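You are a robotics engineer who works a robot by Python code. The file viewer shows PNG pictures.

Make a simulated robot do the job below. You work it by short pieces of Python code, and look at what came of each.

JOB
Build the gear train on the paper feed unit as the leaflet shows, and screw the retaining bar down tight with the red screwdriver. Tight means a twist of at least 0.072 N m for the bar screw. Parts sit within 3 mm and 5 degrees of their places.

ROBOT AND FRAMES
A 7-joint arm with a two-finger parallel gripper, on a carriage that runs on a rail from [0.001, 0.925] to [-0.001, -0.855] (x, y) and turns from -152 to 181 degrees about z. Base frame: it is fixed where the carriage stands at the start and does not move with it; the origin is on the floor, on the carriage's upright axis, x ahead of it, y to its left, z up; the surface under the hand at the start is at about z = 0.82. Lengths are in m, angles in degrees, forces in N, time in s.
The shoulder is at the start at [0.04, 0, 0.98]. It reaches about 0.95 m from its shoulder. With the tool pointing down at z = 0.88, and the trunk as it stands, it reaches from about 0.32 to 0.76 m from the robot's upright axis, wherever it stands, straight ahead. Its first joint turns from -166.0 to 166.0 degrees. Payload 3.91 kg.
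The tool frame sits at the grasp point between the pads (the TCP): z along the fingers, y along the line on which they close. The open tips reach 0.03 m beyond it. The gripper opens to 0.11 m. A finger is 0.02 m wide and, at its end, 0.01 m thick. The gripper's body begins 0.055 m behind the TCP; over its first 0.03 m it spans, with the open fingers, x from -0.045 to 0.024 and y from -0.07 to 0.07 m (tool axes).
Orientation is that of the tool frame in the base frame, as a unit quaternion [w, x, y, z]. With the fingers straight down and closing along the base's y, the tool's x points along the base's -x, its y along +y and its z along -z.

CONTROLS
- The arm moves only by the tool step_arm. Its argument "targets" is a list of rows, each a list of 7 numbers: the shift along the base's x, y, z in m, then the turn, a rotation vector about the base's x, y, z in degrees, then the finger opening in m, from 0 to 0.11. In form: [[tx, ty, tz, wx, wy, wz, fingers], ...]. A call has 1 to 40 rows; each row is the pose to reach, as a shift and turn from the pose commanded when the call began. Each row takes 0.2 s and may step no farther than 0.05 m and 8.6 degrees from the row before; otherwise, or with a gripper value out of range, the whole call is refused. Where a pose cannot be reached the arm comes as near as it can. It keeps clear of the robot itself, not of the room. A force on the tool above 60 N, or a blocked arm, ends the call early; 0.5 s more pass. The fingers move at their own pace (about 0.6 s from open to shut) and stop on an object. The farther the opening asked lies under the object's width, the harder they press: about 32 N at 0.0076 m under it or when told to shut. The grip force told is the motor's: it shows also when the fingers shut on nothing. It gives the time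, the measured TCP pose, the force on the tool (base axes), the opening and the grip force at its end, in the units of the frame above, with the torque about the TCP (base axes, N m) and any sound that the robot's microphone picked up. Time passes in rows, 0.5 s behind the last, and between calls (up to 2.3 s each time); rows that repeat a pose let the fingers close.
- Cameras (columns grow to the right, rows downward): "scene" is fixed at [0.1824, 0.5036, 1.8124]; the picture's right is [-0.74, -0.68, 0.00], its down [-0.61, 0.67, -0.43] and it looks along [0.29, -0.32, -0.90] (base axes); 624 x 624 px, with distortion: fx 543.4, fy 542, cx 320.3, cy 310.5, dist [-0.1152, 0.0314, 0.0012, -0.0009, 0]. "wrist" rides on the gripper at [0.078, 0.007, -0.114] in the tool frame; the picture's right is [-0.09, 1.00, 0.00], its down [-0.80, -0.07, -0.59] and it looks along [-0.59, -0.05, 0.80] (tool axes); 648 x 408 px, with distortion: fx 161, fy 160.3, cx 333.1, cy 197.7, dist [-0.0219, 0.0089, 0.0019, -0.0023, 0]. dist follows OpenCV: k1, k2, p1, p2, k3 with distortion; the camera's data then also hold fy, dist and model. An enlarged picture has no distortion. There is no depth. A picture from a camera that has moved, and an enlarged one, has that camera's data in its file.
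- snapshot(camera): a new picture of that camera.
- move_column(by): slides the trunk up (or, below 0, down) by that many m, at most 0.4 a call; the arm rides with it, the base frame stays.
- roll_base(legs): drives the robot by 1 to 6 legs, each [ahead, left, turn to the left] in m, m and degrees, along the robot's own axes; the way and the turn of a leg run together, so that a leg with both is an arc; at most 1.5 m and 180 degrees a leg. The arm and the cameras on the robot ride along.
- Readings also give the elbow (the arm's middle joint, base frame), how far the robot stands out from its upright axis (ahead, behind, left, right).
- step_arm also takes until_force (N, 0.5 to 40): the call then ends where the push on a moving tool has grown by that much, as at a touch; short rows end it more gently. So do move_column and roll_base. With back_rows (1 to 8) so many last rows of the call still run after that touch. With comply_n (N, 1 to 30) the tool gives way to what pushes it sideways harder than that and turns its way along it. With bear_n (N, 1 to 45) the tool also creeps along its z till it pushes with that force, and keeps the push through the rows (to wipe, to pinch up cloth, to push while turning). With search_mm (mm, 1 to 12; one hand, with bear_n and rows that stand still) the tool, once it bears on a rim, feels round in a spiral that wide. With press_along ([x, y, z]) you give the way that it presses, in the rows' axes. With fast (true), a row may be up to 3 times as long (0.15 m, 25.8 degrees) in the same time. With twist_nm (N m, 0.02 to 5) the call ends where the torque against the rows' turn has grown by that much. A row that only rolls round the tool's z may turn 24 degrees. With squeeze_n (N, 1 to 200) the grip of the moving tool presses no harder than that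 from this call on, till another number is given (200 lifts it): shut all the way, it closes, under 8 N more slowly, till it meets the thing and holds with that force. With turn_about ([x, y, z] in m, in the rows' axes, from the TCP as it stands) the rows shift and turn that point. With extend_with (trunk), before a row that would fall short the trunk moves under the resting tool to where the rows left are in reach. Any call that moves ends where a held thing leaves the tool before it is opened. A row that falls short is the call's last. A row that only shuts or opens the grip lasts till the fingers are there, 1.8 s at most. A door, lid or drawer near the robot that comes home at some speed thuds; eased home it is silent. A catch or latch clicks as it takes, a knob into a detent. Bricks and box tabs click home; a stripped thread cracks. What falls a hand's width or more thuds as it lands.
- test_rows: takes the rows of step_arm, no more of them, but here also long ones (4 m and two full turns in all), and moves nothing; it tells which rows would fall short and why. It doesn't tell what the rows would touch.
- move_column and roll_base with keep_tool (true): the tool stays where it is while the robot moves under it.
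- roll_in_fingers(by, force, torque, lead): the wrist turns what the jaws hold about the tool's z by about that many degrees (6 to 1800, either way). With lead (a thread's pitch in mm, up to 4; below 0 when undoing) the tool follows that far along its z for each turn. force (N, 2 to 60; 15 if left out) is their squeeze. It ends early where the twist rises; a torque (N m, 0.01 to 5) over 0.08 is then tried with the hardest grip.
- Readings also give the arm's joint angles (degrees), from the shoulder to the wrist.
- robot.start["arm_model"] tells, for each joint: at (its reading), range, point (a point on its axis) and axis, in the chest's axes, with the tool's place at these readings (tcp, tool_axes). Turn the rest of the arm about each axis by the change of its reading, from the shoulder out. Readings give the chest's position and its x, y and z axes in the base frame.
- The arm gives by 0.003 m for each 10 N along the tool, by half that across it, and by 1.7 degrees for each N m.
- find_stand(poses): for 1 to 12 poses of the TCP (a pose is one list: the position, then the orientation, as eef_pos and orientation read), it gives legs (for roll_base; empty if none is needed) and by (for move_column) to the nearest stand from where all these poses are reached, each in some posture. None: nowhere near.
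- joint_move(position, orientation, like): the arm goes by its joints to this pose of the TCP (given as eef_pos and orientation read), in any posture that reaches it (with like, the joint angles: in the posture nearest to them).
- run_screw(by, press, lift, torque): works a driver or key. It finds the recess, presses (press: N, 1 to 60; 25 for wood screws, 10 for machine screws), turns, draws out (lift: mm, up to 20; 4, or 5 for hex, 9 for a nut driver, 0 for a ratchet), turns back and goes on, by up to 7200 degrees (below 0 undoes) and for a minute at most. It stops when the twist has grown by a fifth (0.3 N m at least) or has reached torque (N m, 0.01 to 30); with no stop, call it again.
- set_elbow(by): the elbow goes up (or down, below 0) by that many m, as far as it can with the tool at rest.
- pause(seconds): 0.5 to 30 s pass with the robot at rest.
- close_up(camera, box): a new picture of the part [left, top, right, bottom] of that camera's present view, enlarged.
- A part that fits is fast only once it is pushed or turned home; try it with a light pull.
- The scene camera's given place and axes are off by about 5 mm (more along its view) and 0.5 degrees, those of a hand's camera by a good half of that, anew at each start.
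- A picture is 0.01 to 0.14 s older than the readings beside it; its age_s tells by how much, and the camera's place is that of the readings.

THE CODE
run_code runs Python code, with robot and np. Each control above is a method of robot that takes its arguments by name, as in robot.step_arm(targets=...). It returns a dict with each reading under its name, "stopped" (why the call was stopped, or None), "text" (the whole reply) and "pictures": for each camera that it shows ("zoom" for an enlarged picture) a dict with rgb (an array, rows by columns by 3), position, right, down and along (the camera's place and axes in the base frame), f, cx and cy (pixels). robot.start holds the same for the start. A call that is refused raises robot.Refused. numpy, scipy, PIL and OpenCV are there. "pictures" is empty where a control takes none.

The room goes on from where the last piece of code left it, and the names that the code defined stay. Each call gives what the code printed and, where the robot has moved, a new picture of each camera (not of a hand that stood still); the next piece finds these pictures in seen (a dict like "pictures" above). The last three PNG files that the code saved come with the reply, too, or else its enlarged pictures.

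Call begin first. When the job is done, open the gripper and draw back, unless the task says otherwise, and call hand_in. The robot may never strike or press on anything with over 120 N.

Request:
begin()

```text
The code runs in /workdir/runs/start0.
time: 0.0
eef_pos: [0.481, 0.1023, 1.1895]
orientation: [0.0, 0.0, 1.0, 0.002]
force: [-0.1, 0.0, 0.6]
wrist_torque: [-0.04, 0.01, 0.01]
width: 0.1099
grip_force: 0.0
joint angles: [-2.2, 8.7, 12.8, 80.3, -1.9, 91.2, 14.8]
elbow: [0.1334, 0.0117, 1.3494]
trunk travel left (down, up): [-0.425, 0.165]
robot x, y, heading: [-0.0009, -0.0017, 0.1]
stands out: [0.529, 0.209, 1.135, 1.065]
chest position: [-0.0004, -0.0002, 0.9811]
chest axes: [[1.0, 0.0, 0.0], [0.0, 1.0, 0.0], [0.0, 0.0, 1.0]]
at 0 s; pictures: scene, wrist
```

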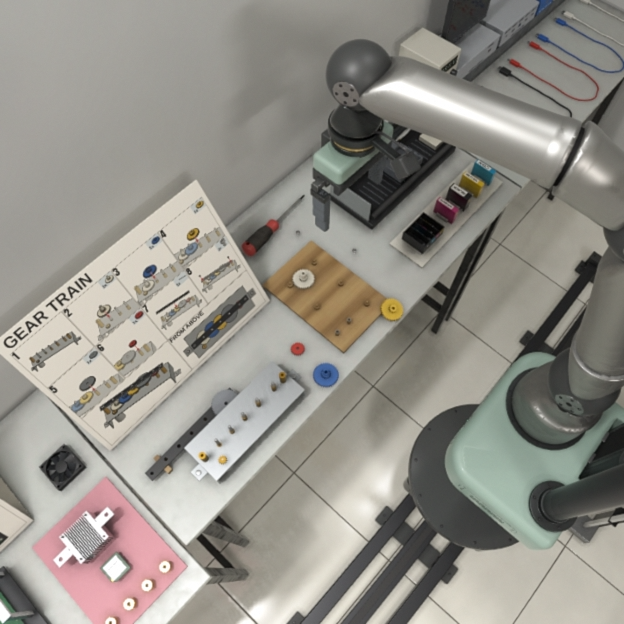

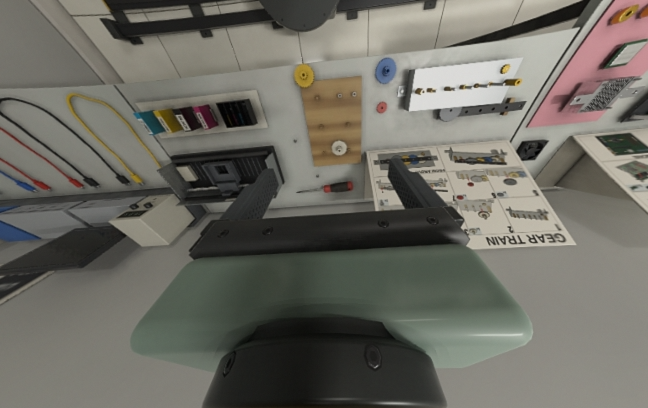

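```python
from PIL import Image
import cv2
print(robot.start.keys())
print(robot.start['arm_model'])
def save(p,name):
    Image.fromarray(p['rgb']).save(name)
r=robot.close_up(camera='scene',box=[0,170,280,450]); z=r['pictures']['zoom']; print(z['rgb'].shape); save(z,'a.png')
r=robot.close_up(camera='scene',box=[130,330,350,510]); z=r['pictures']['zoom']; save(z,'b.png')
r=robot.close_up(camera='scene',box=[230,180,420,370]); z=r['pictures']['zoom']; save(z,'c.png')
print({k:v for k,v in z.items() if k!='rgb'})
```

```text
dict_keys(['stopped', 'text', 'time', 'eef_pos', 'orientation', 'force', 'wrist_torque', 'width', 'grip_force', 'joint angles', 'elbow', 'trunk travel left (down, up)', 'robot x, y, heading', 'stands out', 'chest position', 'chest axes', 'pictures', 'arm_model'])
{'at': [-2.2, 8.71, 12.77, 80.34, -1.85, 91.17, 14.81], 'range': [[-164.0, 164.0], [-84.0, 118.0], [-147.0, 147.0], [2.0, 147.0], [-164.0, 164.0], [-115.0, 115.0], [-172.0, 172.0]], 'point': [[0.04, 0.0, -0.16], [0.04, 0.0, 0.0], [0.0573, 0.0007, 0.1127], [0.1336, 0.012, 0.37], [0.2446, 0.0399, 0.4101], [0.4812, 0.1024, 0.4151], [0.4812, 0.1025, 0.3451]], 'axis': [[0.0, 0.0, -1.0], [-0.0383, 0.9993, 0.0], [0.1514, 0.0058, 0.9885], [-0.2557, 0.9662, 0.0335], [0.9667, 0.2552, 0.0203], [-0.2552, 0.9669, 0.0011], [-0.0005, 0.0011, -1.0]], 'slides': [False, False, False, False, False, False, False], 'tcp': [0.4811, 0.1026, 0.2101], 'tool_axes': [[-1.0, 0.0004, 0.0005], [0.0004, 1.0, 0.0011], [-0.0005, 0.0011, -1.0]]}
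(624, 624, 3)
{'position': array([0.1824, 0.5036, 1.8124]), 'right': array([-0.7377, -0.6752,  0.    ]), 'down': array([-0.6087,  0.6651, -0.4326]), 'along': array([ 0.292 , -0.3191, -0.9016]), 'f': 1762.2, 'cx': 296.1, 'cy': 429.5, 'age_s': 0.07}
at 0 s; pictures: a.png, b.png, c.png
```

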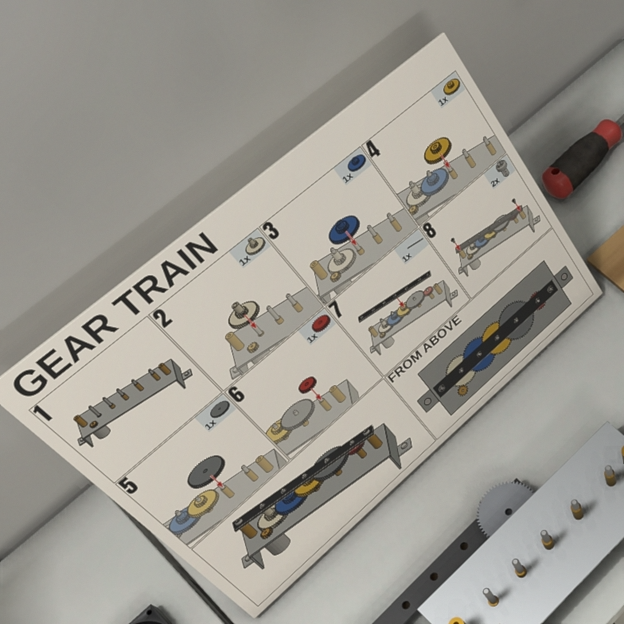

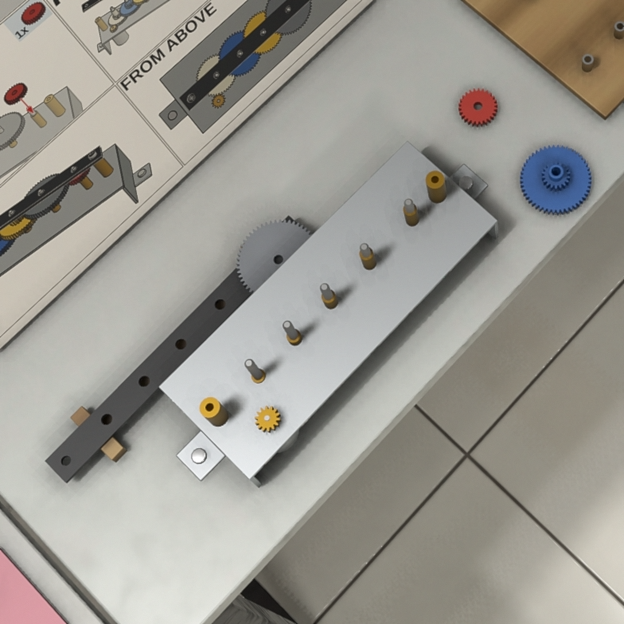

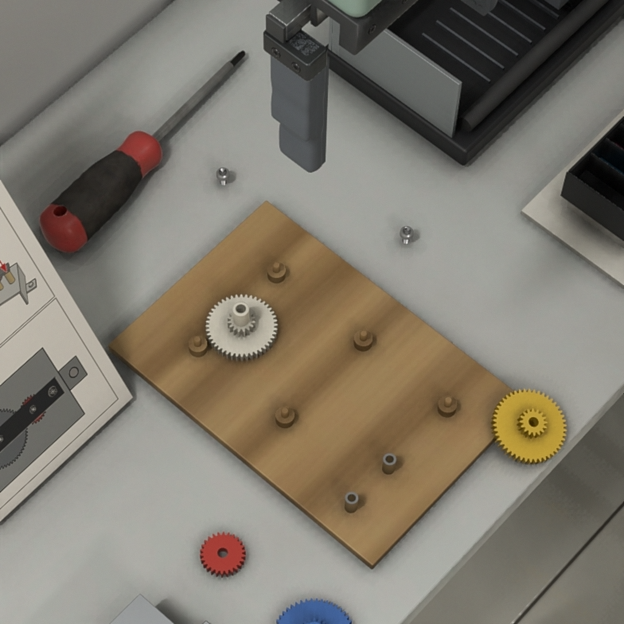

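```python
def zoom(cam,box,name=None,rot=0,scale=1):
    r=robot.close_up(camera=cam,box=[int(b) for b in box]); z=r['pictures']['zoom']
    if name:
        im=Image.fromarray(z['rgb'])
        if scale!=1: im=im.resize((int(im.width*scale),int(im.height*scale)),Image.LANCZOS)
        if rot: im=im.rotate(rot,Image.BICUBIC,expand=True)
        im.save(name)
    return z
zoom('scene',[5,275,125,395],'a.png',-33,1.3)
zoom('scene',[120,185,240,305],'b.png',-33,1.3)
zoom('scene',[60,325,190,455],'c.png',-33,1.3)
```

```text
at 0 s; pictures: a.png, b.png, c.png
```

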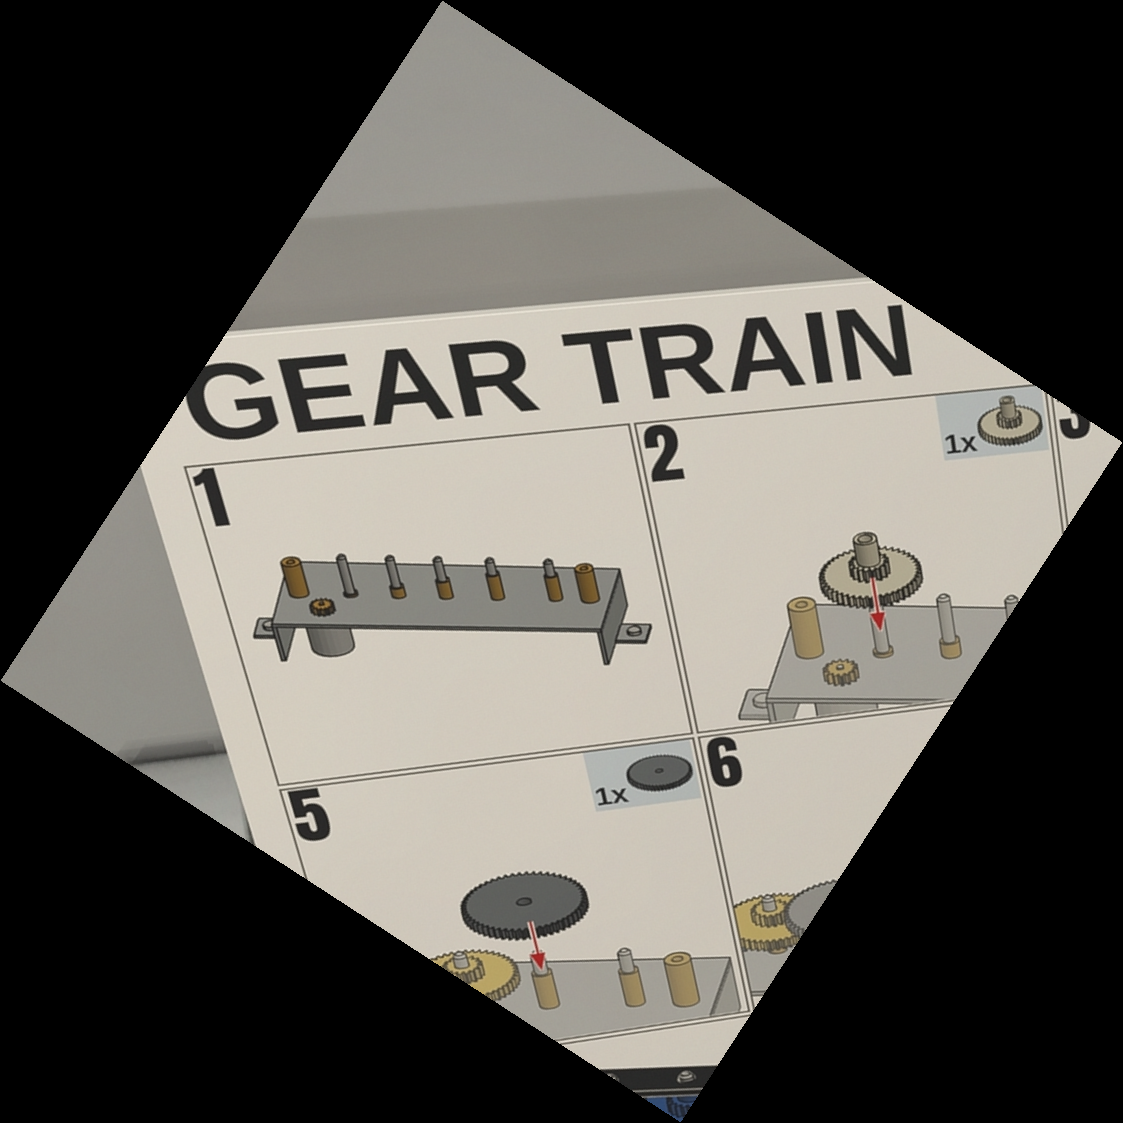

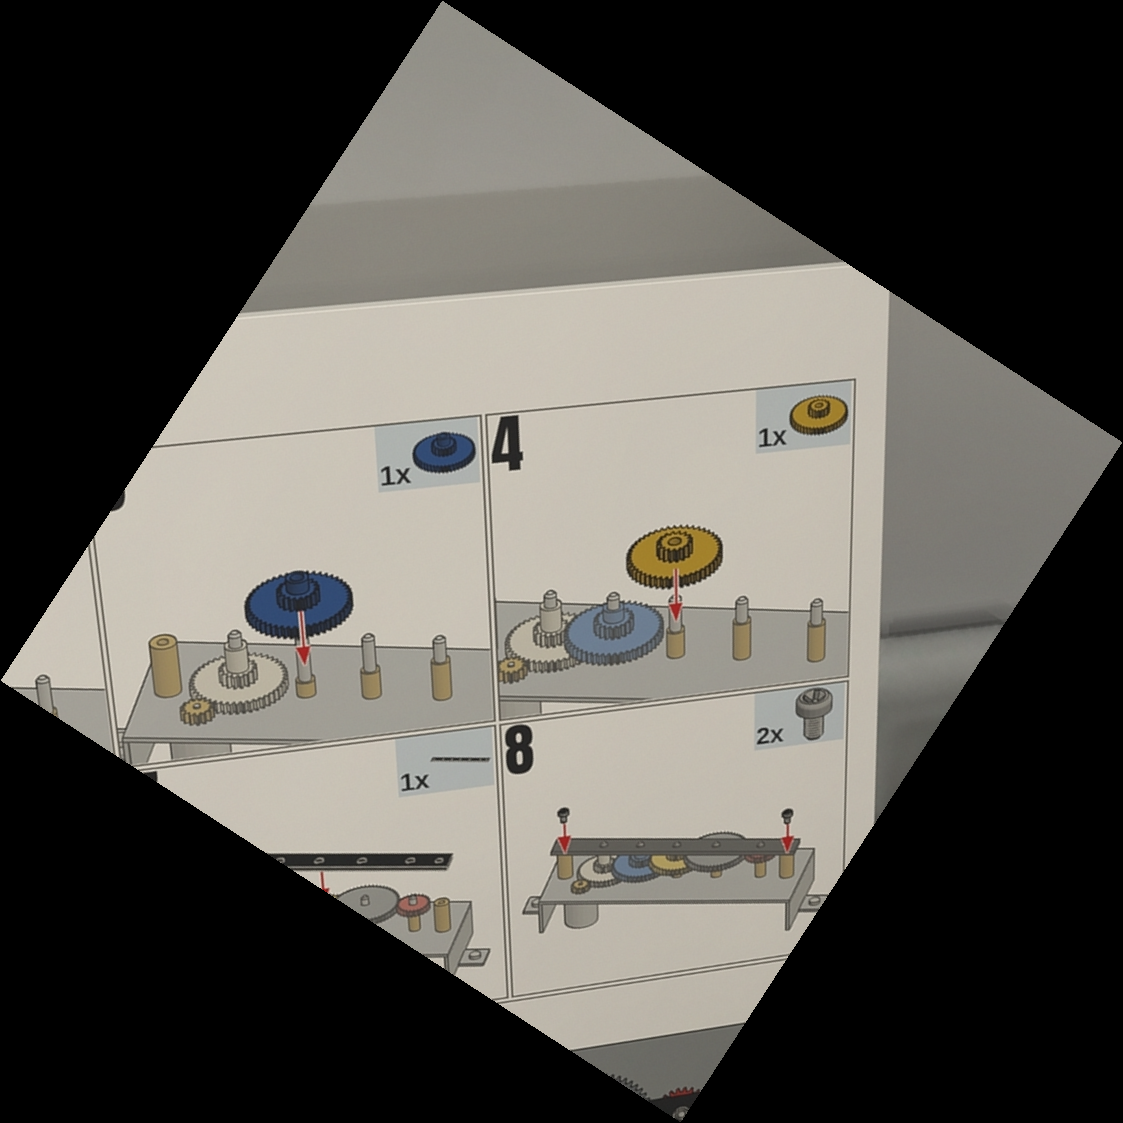

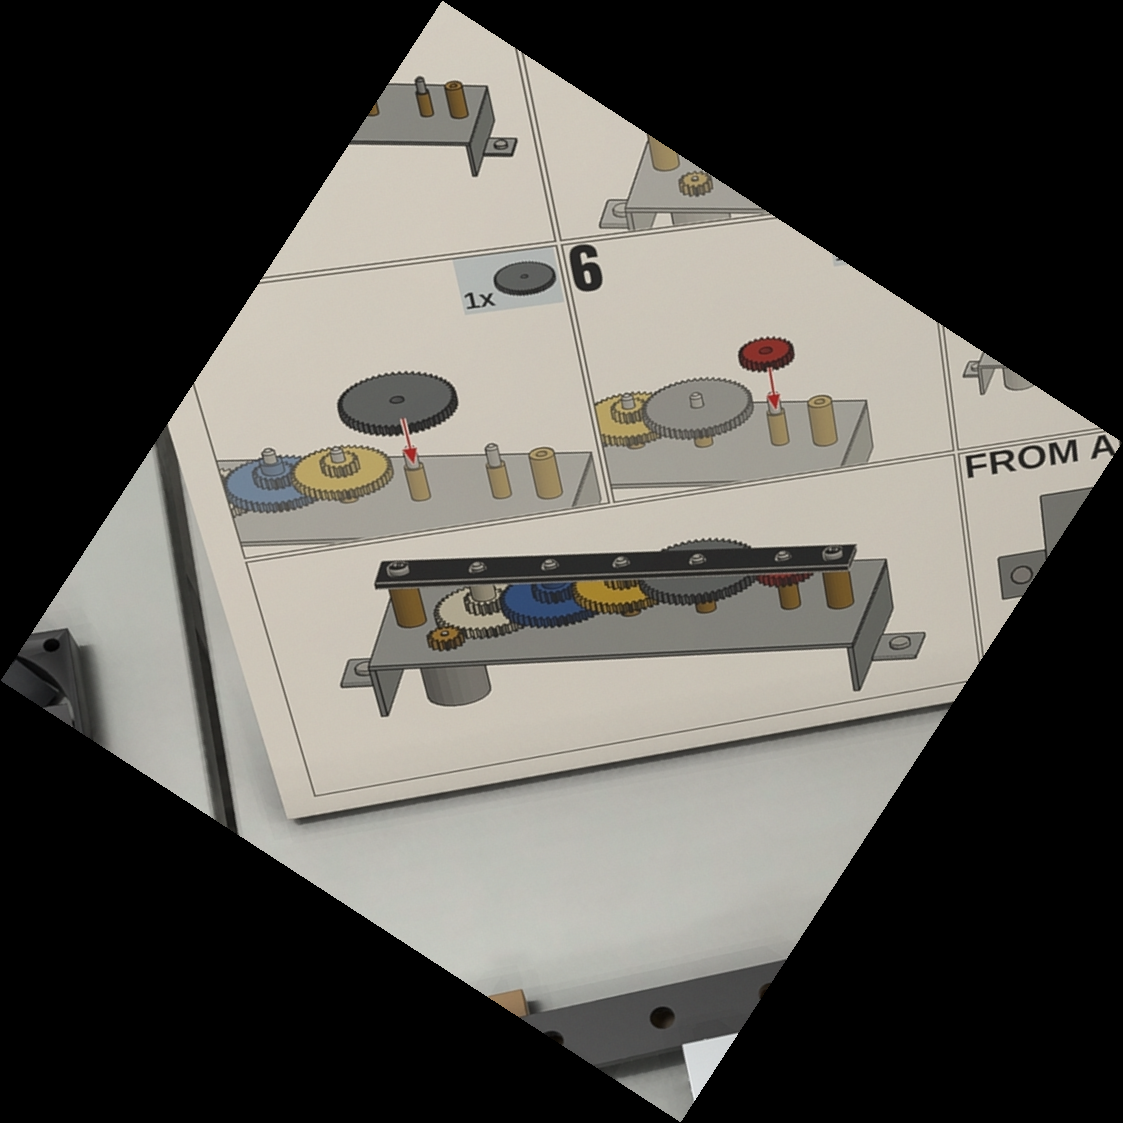

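```python
zoom('scene',[145,235,255,345],'a.png',-36,1.4)
zoom('scene',[165,270,275,380],'b.png',-40,1.4)
zoom('scene',[85,225,195,335],'c.png',-36,1.4)
```

```text
at 0 s; pictures: a.png, b.png, c.png
```

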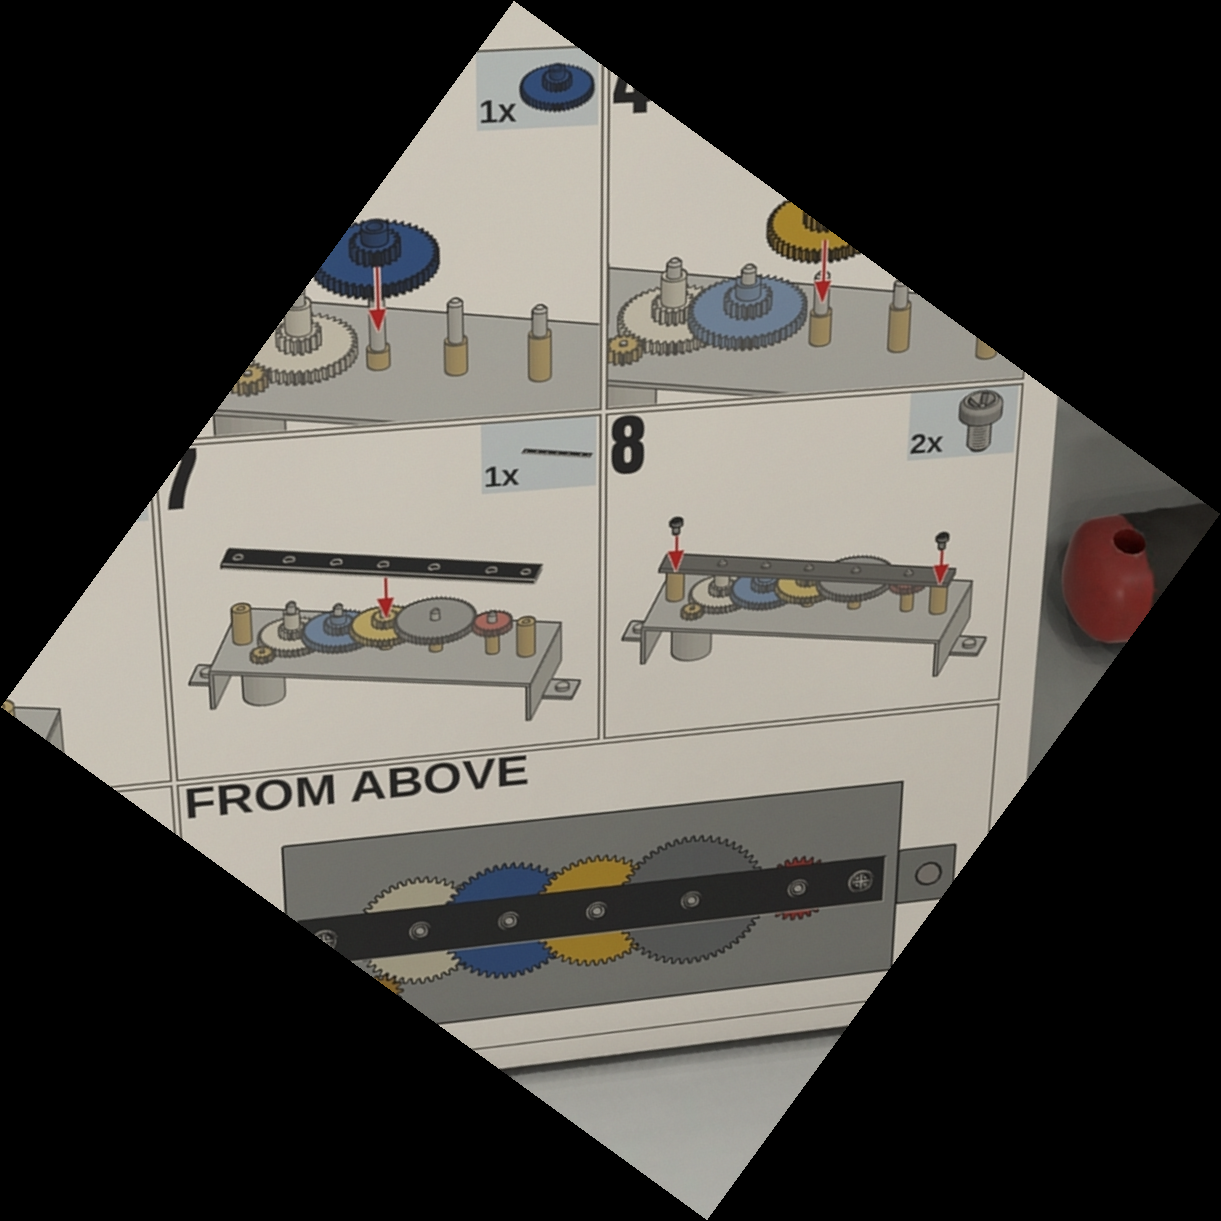

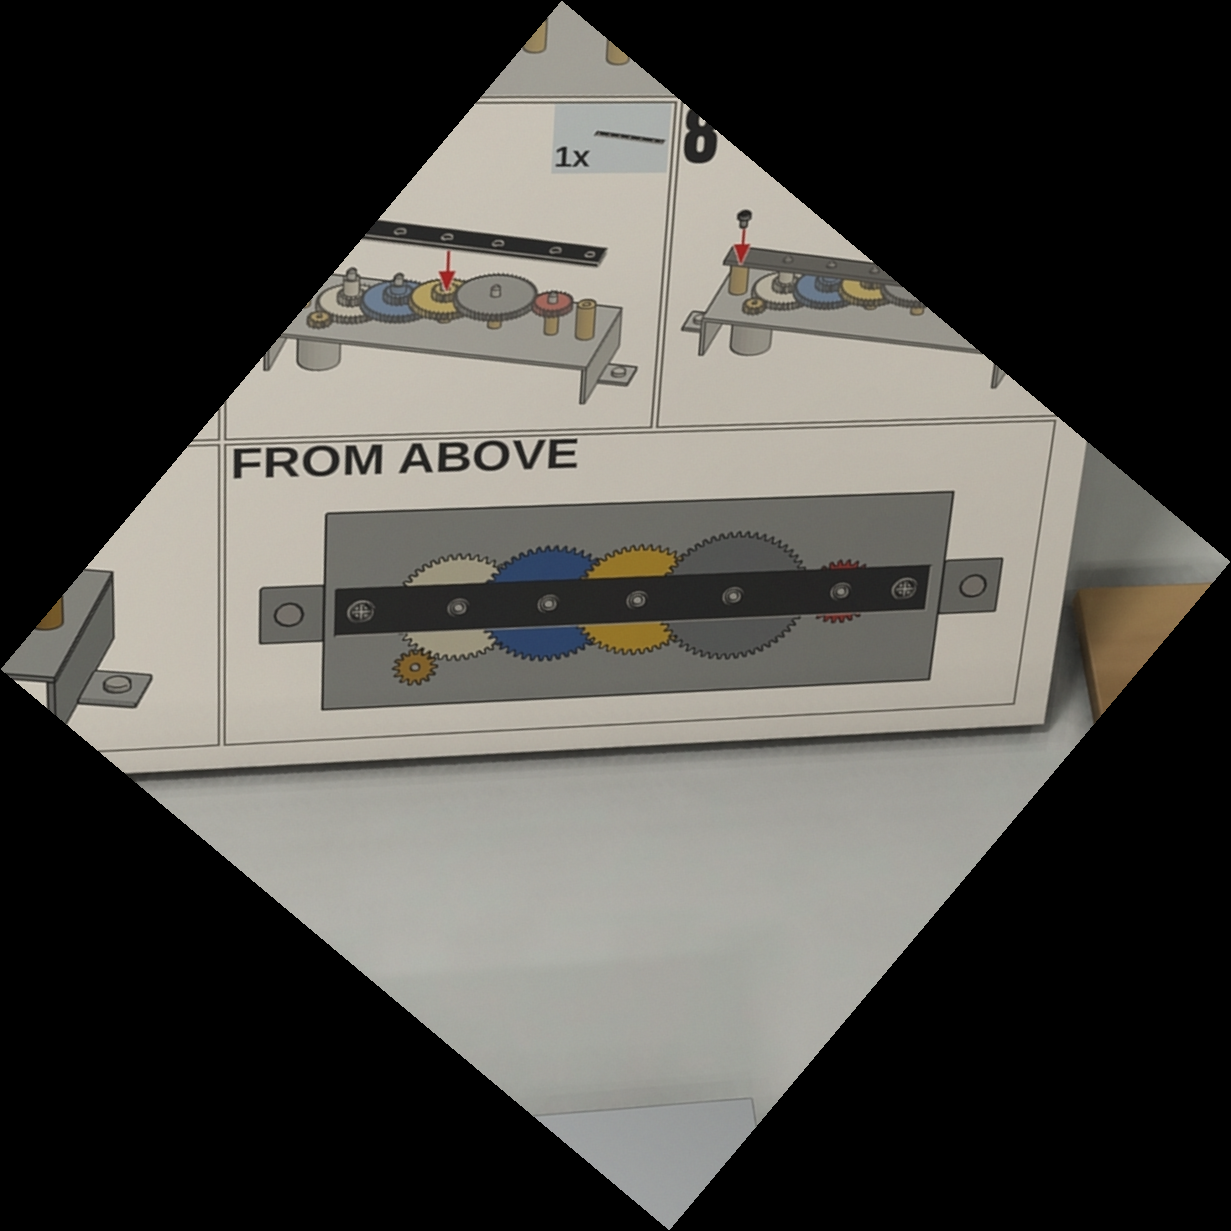

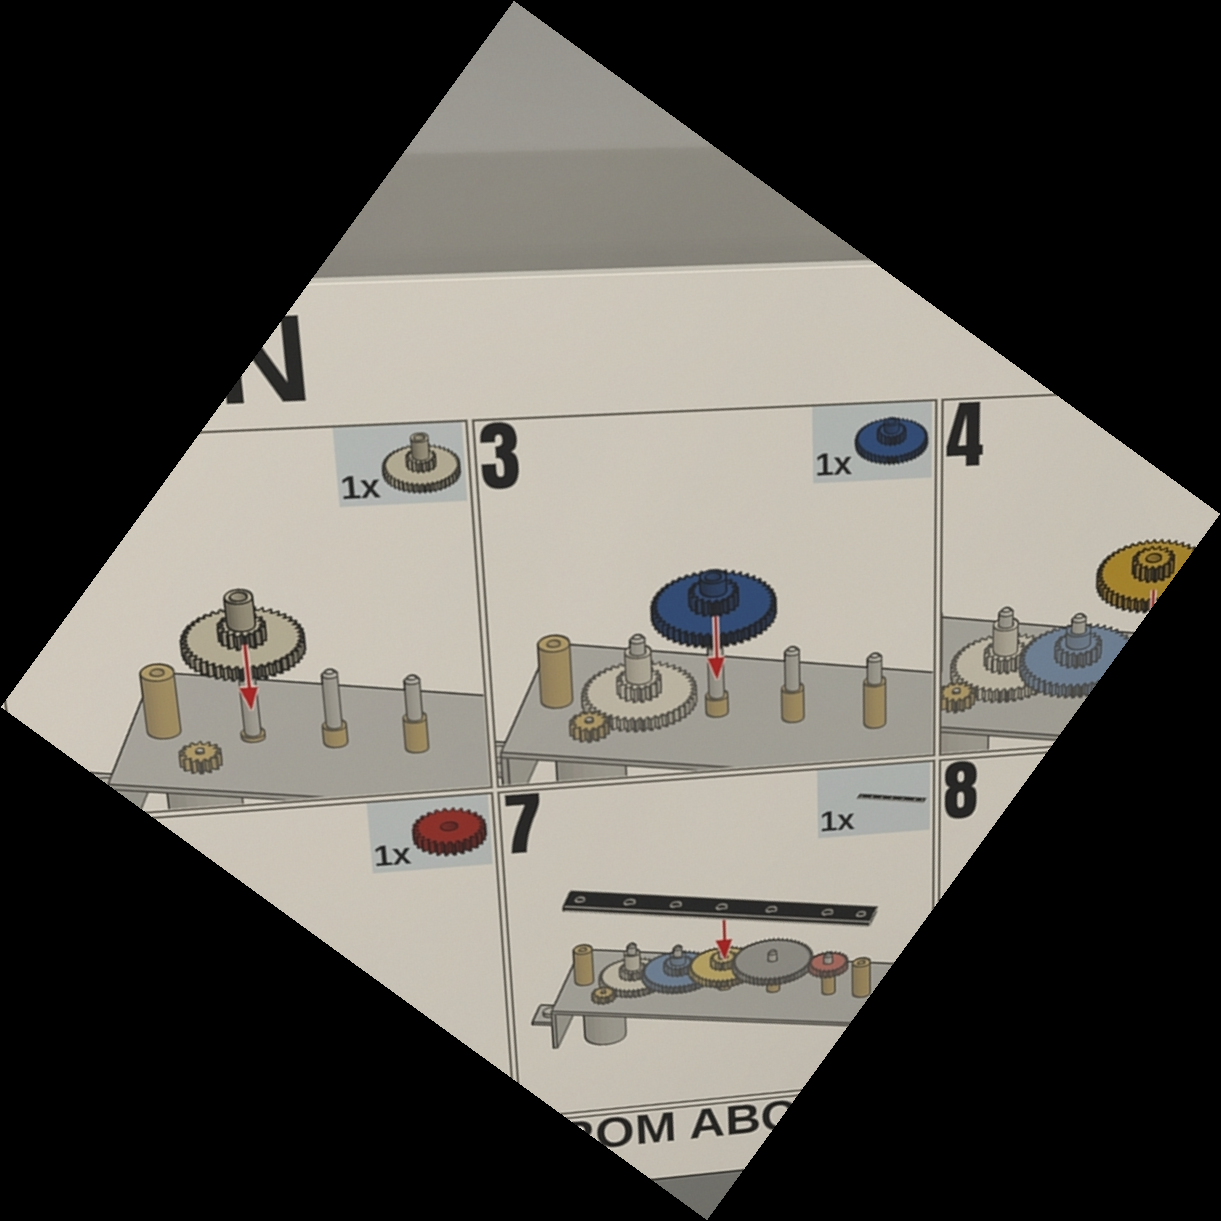

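```python
zoom('scene',[280,210,384,314],'a.png',0,1.5)
zoom('scene',[305,275,409,379],'b.png',0,1.5)
zoom('scene',[170,350,274,454],'c.png',0,1.5)
```

```text
at 0 s; pictures: a.png, b.png, c.png
```

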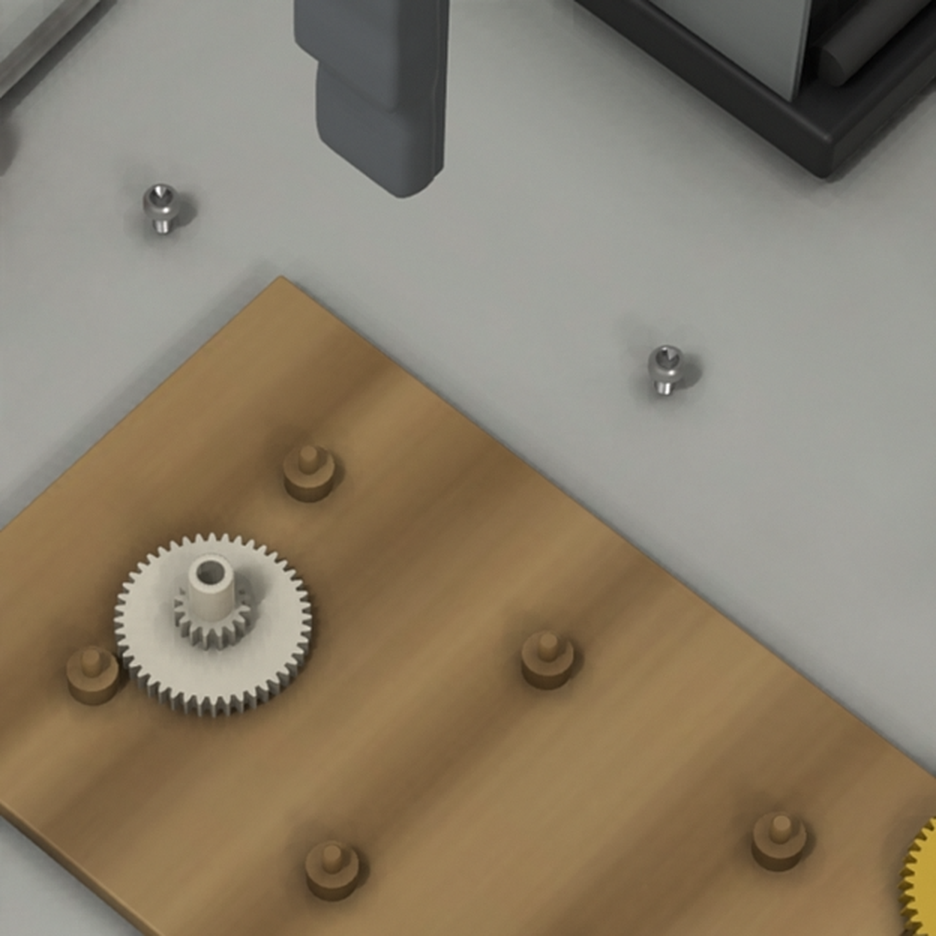

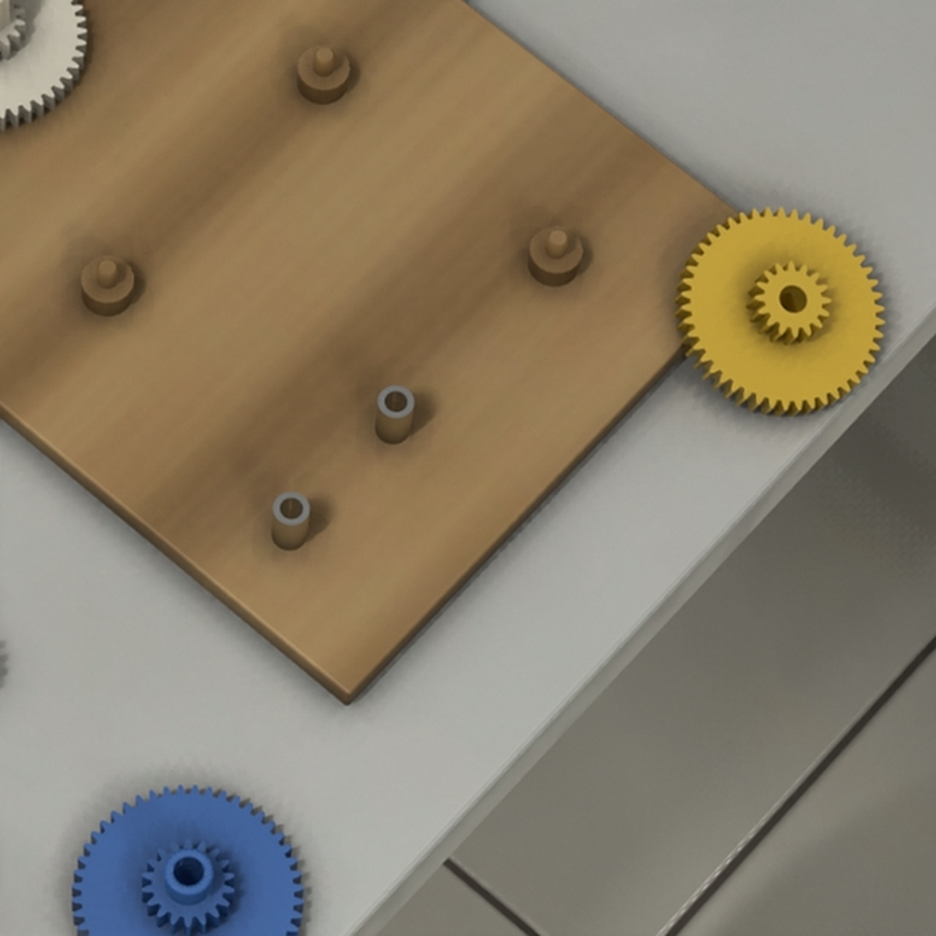

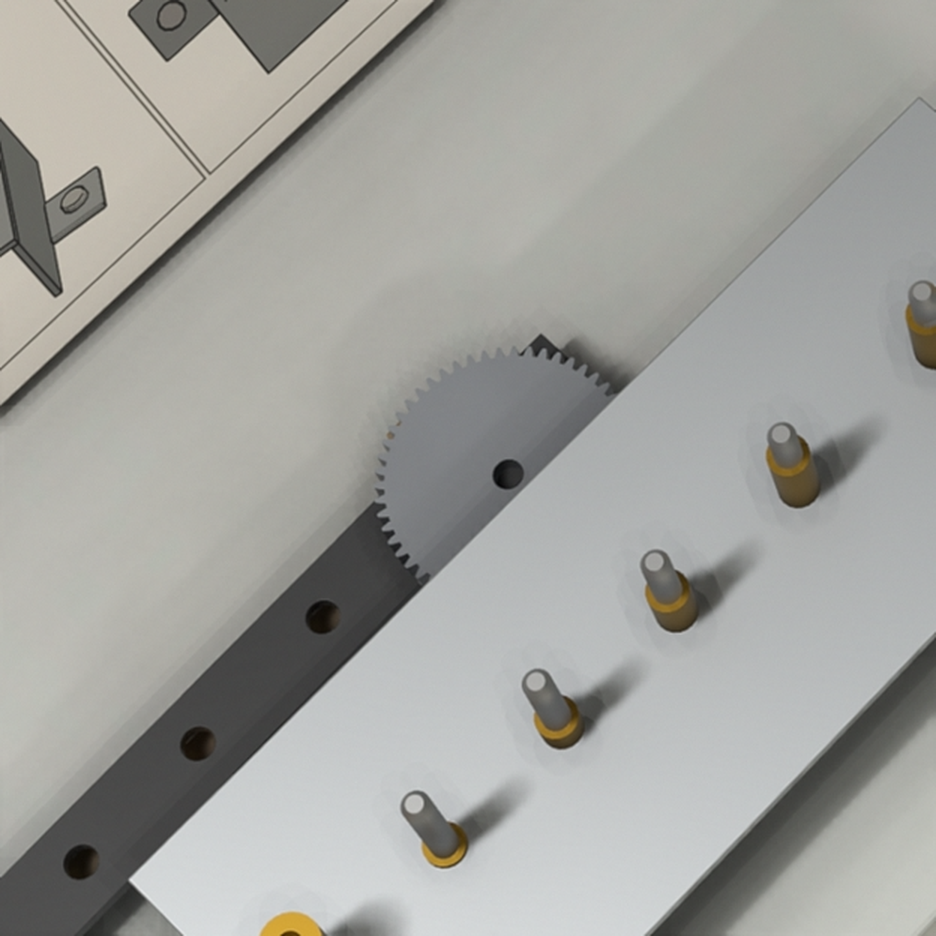

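```python
from scipy.spatial.transform import Rotation as Rot
import pickle
S0=robot.start['pictures']['scene']; W0=robot.start['pictures']['wrist']
print({k:v for k,v in S0.items() if k!='rgb'}); print({k:v for k,v in W0.items() if k!='rgb'})
def ray(p,u,v):
    if 'dist' in p and p['dist'] is not None:
        K=np.array([[p['f'],0,p['cx']],[0,p.get('fy',p['f']),p['cy']],[0,0,1.]])
        x,y=cv2.undistortPoints(np.array([[[u,v]]],float),K,np.array(p['dist'],float))[0,0]
    else:
        x,y=(u-p['cx'])/p['f'],(v-p['cy'])/p['f']
    d=np.array(p['along'])+x*np.array(p['right'])+y*np.array(p['down'])
    return np.array(p['position'],float),d/np.linalg.norm(d)
def onz(p,u,v,z):
    o,d=ray(p,u,v); return o+d*(z-o[2])/d[2]
def proj(p,X):
    X=np.array(X,float)-np.array(p['position'])
    c=np.array([X@p['right'],X@p['down'],X@p['along']])
    if 'dist' in p and p['dist'] is not None:
        K=np.array([[p['f'],0,p['cx']],[0,p.get('fy',p['f']),p['cy']],[0,0,1.]])
        return cv2.projectPoints(c[None],np.zeros(3),np.zeros(3),K,np.array(p['dist'],float))[0][0,0]
    return np.array([p['cx']+p['f']*c[0]/c[2],p['cy']+p['f']*c[1]/c[2]])
np.set_printoptions(precision=4,suppress=True,linewidth=150)
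for n,(u,v,z) in dict(white=(303,278,.835),yellow=(392,309,.83),blue=(326,374,.825),red=(297,349,.825),grey=(226,403,.835),s1=(298,232,.828),s2=(354,250,.828),postL=(203,456,.88),postR=(282,374,.88),barend=(155,474,.83),sdh=(249,250,.835),sdt=(303,196,.825),leafBL=(111,449,.82),leafBR=(270,300,.82),sl1=(349,321,.84),sl2=(337,333,.84)).items():
    print(n,onz(S0,u,v,z))
```

```text
{'position': array([0.1824, 0.5036, 1.8124]), 'right': array([-0.7377, -0.6752,  0.    ]), 'down': array([-0.6087,  0.6651, -0.4326]), 'along': array([ 0.292 , -0.3191, -0.9016]), 'f': 543.4, 'cx': 320.3, 'cy': 310.5, 'fy': 542.0, 'dist': array([-0.1152,  0.0314,  0.0012, -0.0009,  0.    ]), 'model': 'radial', 'age_s': 0.07}
{'position': array([0.4044, 0.1092, 1.3033]), 'right': array([0.0872, 0.9962, 0.0013]), 'down': array([ 0.8002, -0.0708,  0.5954]), 'along': array([ 0.5933, -0.0509, -0.8034]), 'f': 161.0, 'cx': 333.1, 'cy': 197.7, 'fy': 160.3, 'dist': array([-0.0219,  0.0089,  0.0019, -0.0023,  0.    ]), 'model': 'radial', 'age_s': 0.044}
white [0.5753 0.1269 0.835 ]
yellow [0.3964 0.056  0.83  ]
blue [0.4031 0.2463 0.825 ]
red [0.4793 0.2464 0.825 ]
grey [0.4992 0.4164 0.835 ]
s1 [0.6645 0.0483 0.828 ]
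s2 [0.545  0.0011 0.828 ]
postL [0.4457 0.512  0.88  ]
postR [0.4493 0.3143 0.88  ]
barend [0.4992 0.5936 0.83  ]
sdh [0.7063 0.1545 0.835 ]
sdt [ 0.725  -0.0316  0.825 ]
leafBL [0.5967 0.6216 0.82  ]
leafBR [0.5959 0.2042 0.82  ]
sl1 [0.4402 0.1383 0.84  ]
sl2 [0.4405 0.1734 0.84  ]
at 0 s; pictures: none, as the robot has not moved
```

```python
r=robot.roll_base(legs=[[0,0.26,0]])
print(r['text'])
```

```text
time: 2.0
eef_pos: [0.4805, 0.3611, 1.19]
orientation: [0.0, 0.0, 1.0, 0.001]
force: [-0.4, 0.0, -0.4]
wrist_torque: [-0.03, -0.02, 0.01]
width: 0.1099
grip_force: 0.1
joint angles: [-2.2, 8.7, 12.8, 80.3, -1.9, 91.2, 14.8]
elbow: [0.1328, 0.2701, 1.3502]
trunk travel left (down, up): [-0.425, 0.165]
robot x, y, heading: [0.0004, 0.2569, 0.0]
stands out: [0.529, 0.209, 0.878, 1.322]
chest position: [-0.0003, 0.2572, 0.9795]
chest axes: [[1.0, 0.0016, 0.0], [-0.0016, 1.0, 0.0], [0.0, 0.0, 1.0]]
at 2 s; pictures: scene, wrist
```

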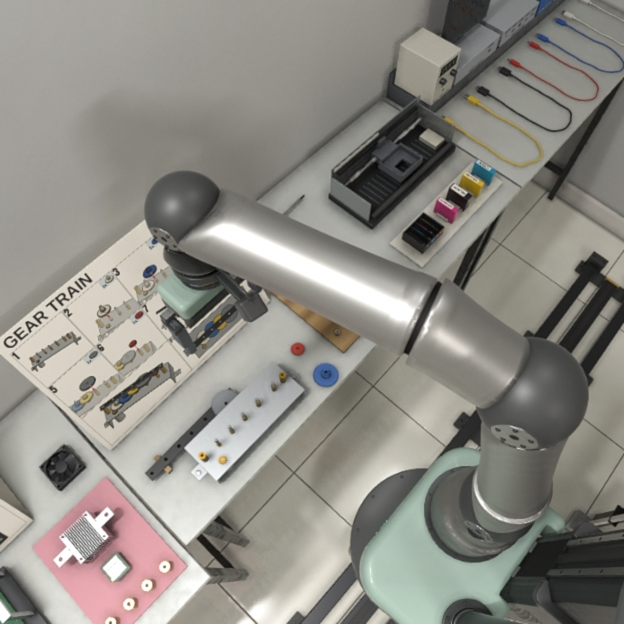

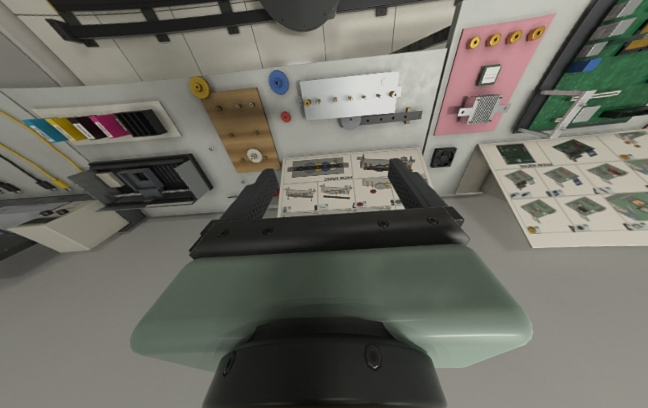

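```python
o,d=ray(S0,196,181); print('leaf top',o+d*(0.204-o[1])/d[1])
R0=np.diag([-1.,1,-1])
def Rz(a): return Rot.from_euler('z',a,degrees=True).as_matrix()
def Rx(a): return Rot.from_euler('x',a,degrees=True).as_matrix()
def Ry(a): return Rot.from_euler('y',a,degrees=True).as_matrix()
def RY(yaw): return Rz(yaw)@R0
def q2R(q): return Rot.from_quat([q[1],q[2],q[3],q[0]]).as_matrix()
def R2q(R):
    q=Rot.from_matrix(R).as_quat(); return [q[3],q[0],q[1],q[2]]
class St: pass
st=St(); st.r=r; st.w=0.11; st.log=[]
def P(): return np.array(st.r['eef_pos'],float)
def RR(): return q2R(st.r['orientation'])
st.cp=P(); st.cR=RR()
def rv(R): return Rot.from_matrix(R).as_rotvec(degrees=True)
def brief(r=None):
    r=r or st.r
    e=rv(q2R(r['orientation'])@R0.T)
    print('t',r['time'],'p',np.array(r['eef_pos']),'rv',np.round(e,2),'F',r['force'],'T',r['wrist_torque'],'w',r['width'],'g',r['grip_force'],'stop',r['stopped'])
def extra(r=None):
    r=r or st.r
    keys=('time','eef_pos','orientation','force:','wrist_torque','width','grip_force','elbow','trunk travel','robot x','stands out','chest ')
    for l in r['text'].split('\n'):
        if not l.startswith(keys): print('  |',l)
def step(rows,**k):
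    rows=[[float(x) for x in row] for row in rows]
    r=robot.step_arm(targets=rows,**k); st.r=r; st.w=rows[-1][6]
    if r['stopped'] or any(x in k for x in('bear_n','comply_n')):
        st.cp=P(); st.cR=RR()
    else:
        st.cp=st.cp+np.array(rows[-1][:3]); st.cR=Rot.from_rotvec(rows[-1][3:6],degrees=True).as_matrix()@st.cR
    return r
def mkrows(p,R,w,v=0.03,a=7,hold=0):
    dp=np.array(p,float)-st.cp; dr=rv(R@st.cR.T)
    n=max(1,int(np.ceil(max(np.linalg.norm(dp)/v,np.linalg.norm(dr)/a))))
    rows=[list(dp*i/n)+list(dr*i/n)+[w] for i in range(1,n+1)]
    return rows+[rows[-1]]*hold
def goto(p=None,R=None,w=None,v=0.03,a=7,hold=1,show=True,**k):
    p=st.cp.copy() if p is None else np.array(p,float)
    R=st.cR.copy() if R is None else R
    w=st.w if w is None else w
    while True:
        rows=mkrows(p,R,w,v,a,hold)
        if len(rows)<=40:
            r=step(rows,**k); break
        r=step(rows[:38],**k)
        if r['stopped']: break
    if show or r['stopped']: brief()
    return r
def rel(d,**k): return goto(st.cp+np.array(d,float),**k)
r=goto([0.47,0.41,0.99],RY(0)); print(st.cp, r['joint angles'])
```

```text
leaf top [0.7471 0.204  1.0751]
t 3.9 p [0.4708 0.4101 0.9894] rv [0.11 0.11 0.  ] F [-0.1, -0.2, 0.1] T [-0.03, -0.01, 0.01] w 0.1099 g 0.1 stop None
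[0.47 0.41 0.99] [-7.0, 14.0, 14.3, 106.1, -3.9, 60.4, 22.9]
at 4 s; pictures: scene, wrist
```

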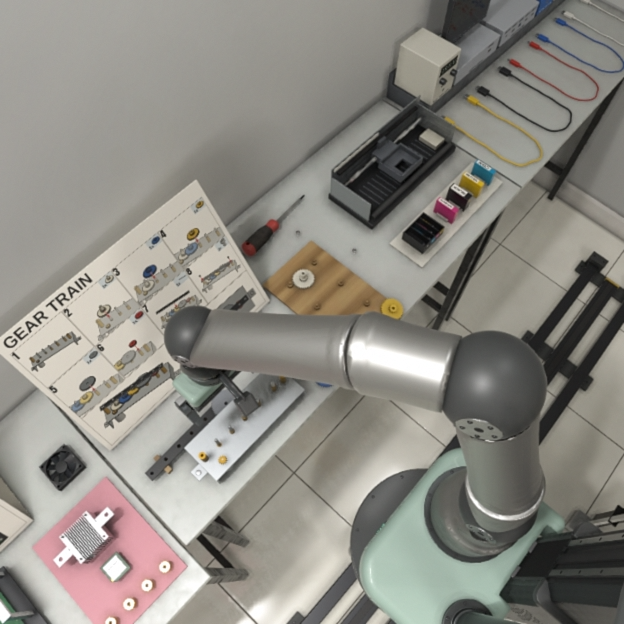

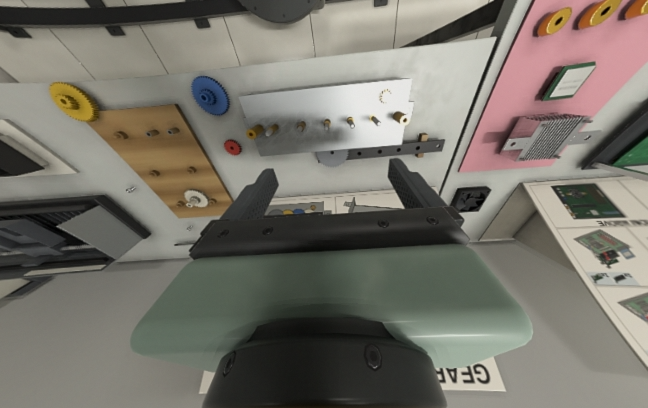

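```python
def wcam():
    return robot.snapshot(camera='wrist')['pictures']['wrist']
z1=zoom('wrist',[235,60,445,192],'a.png',0,2)
print({k:v for k,v in z1.items() if k!='rgb'}, z1['rgb'].shape)
z2=zoom('scene',[140,400,260,520],'b.png',0,1.5)
```

```text
{'position': array([0.3943, 0.4177, 1.104 ]), 'right': array([0.0866, 0.9963, 0.0008]), 'down': array([ 0.8017, -0.0701,  0.5936]), 'along': array([ 0.5914, -0.0508, -0.8048]), 'f': 486.9, 'cx': 300.2, 'cy': 427.9, 'age_s': 0.029} (411, 648, 3)
at 4 s; pictures: a.png, b.png
```

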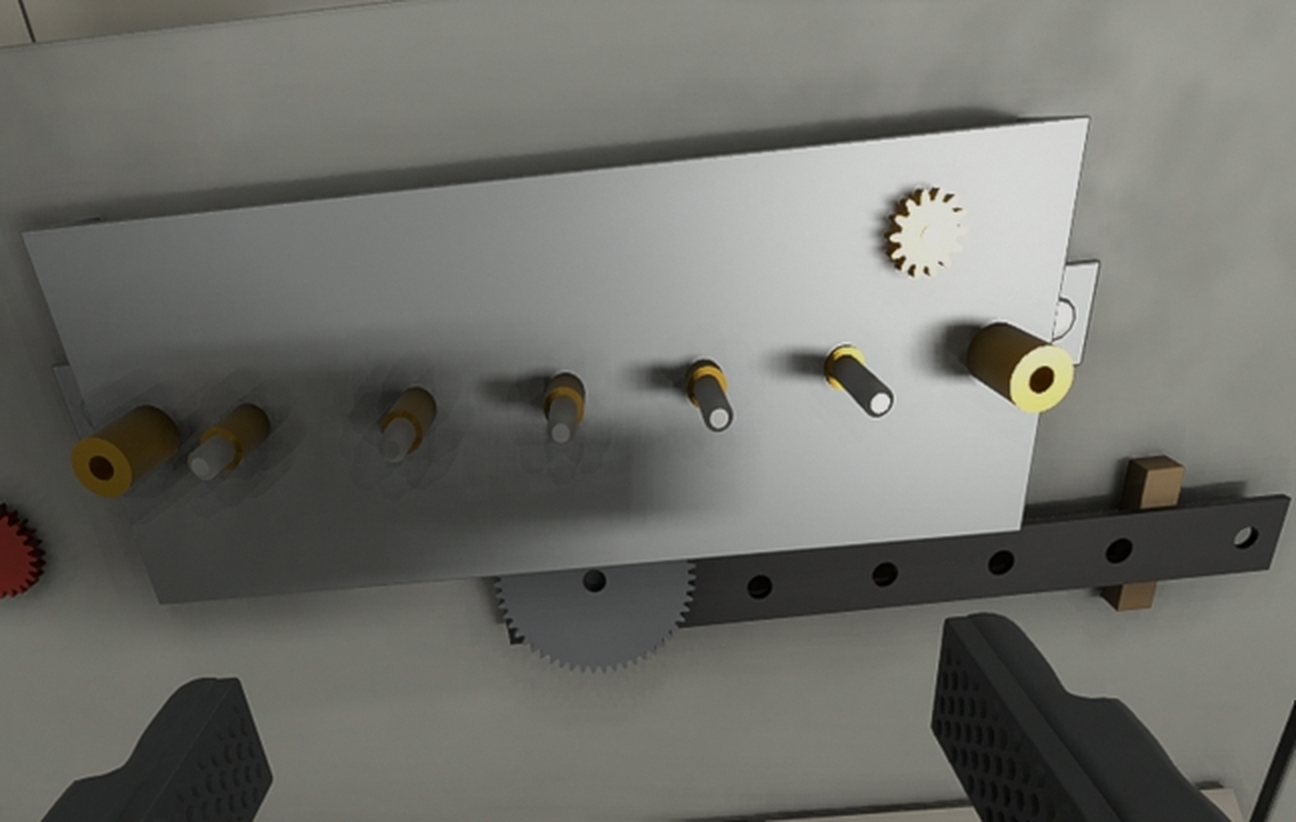

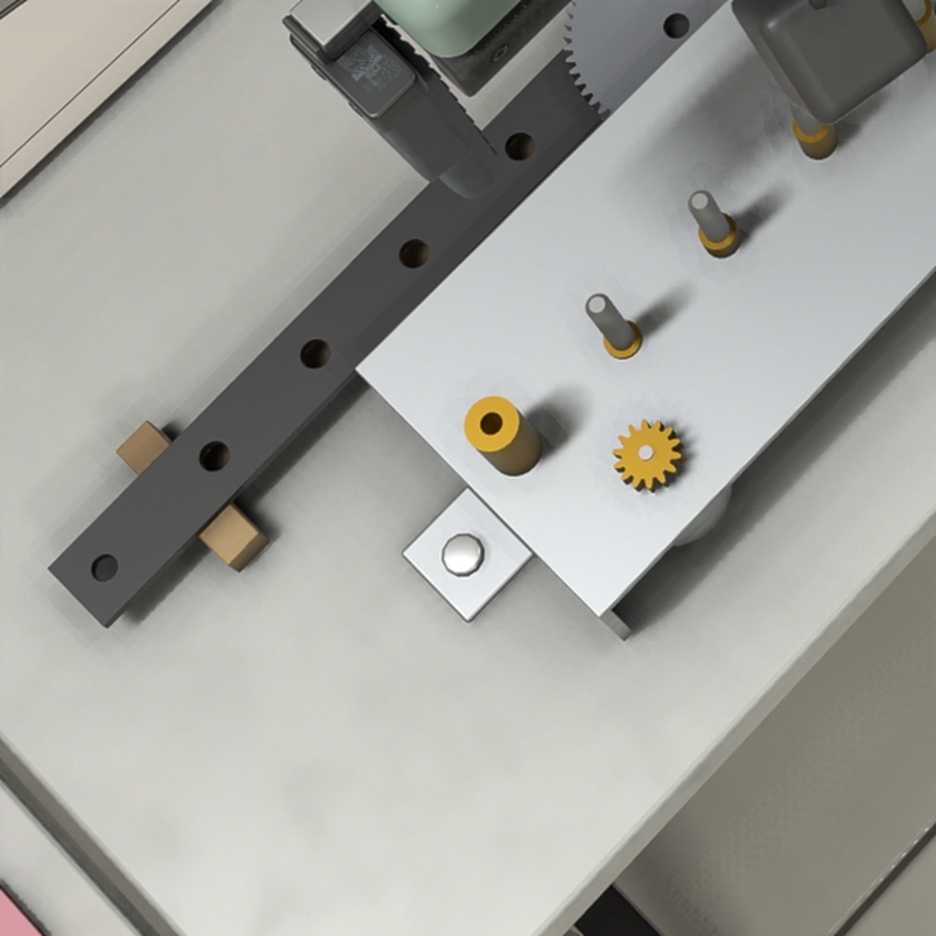

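```python
def tri(obs):
    A=np.zeros((3,3)); b=np.zeros(3); rs=[ray(*o) for o in obs]
    for o,d in rs:
        M=np.eye(3)-np.outer(d,d); A+=M; b+=M@o
    X=np.linalg.solve(A,b)
    return X,[round(float(np.linalg.norm(np.cross(X-o,d)))*1000,2) for o,d in rs]
print('postL',tri([(z1,1041/2,376/2),(z2,491/1.5,422/1.5)]))
print('pin1',tri([(z1,879/2,403/2),(z2,597/1.5,303/1.5)]))
print('pin2',tri([(z1,719/2,418/2),(z2,700/1.5,200/1.5)]))
print('barhole',tri([(z1,1246/2,536/2),(z2,105/1.5,567/1.5)]))
print('grey',tri([(z1,594/2,580/2),(z2,677/1.5,25/1.5)]))
print('corner',tri([(z1,1088/2,118/2),(z2,600/1.5,614/1.5)]))
```

```text
postL (array([0.448 , 0.5118, 0.8688]), [3.17, 3.17])
pin1 (array([0.4505, 0.4768, 0.8679]), [3.01, 3.01])
pin2 (array([0.4538, 0.4427, 0.8548]), [3.49, 3.49])
barhole (array([0.5056, 0.5975, 0.8204]), [1.74, 1.74])
grey (array([0.5436, 0.4034, 0.701 ]), [1.77, 1.77])
corner (array([0.4033, 0.5229, 0.8463]), [3.94, 3.94])
at 4 s; pictures: none, as the robot has not moved
```

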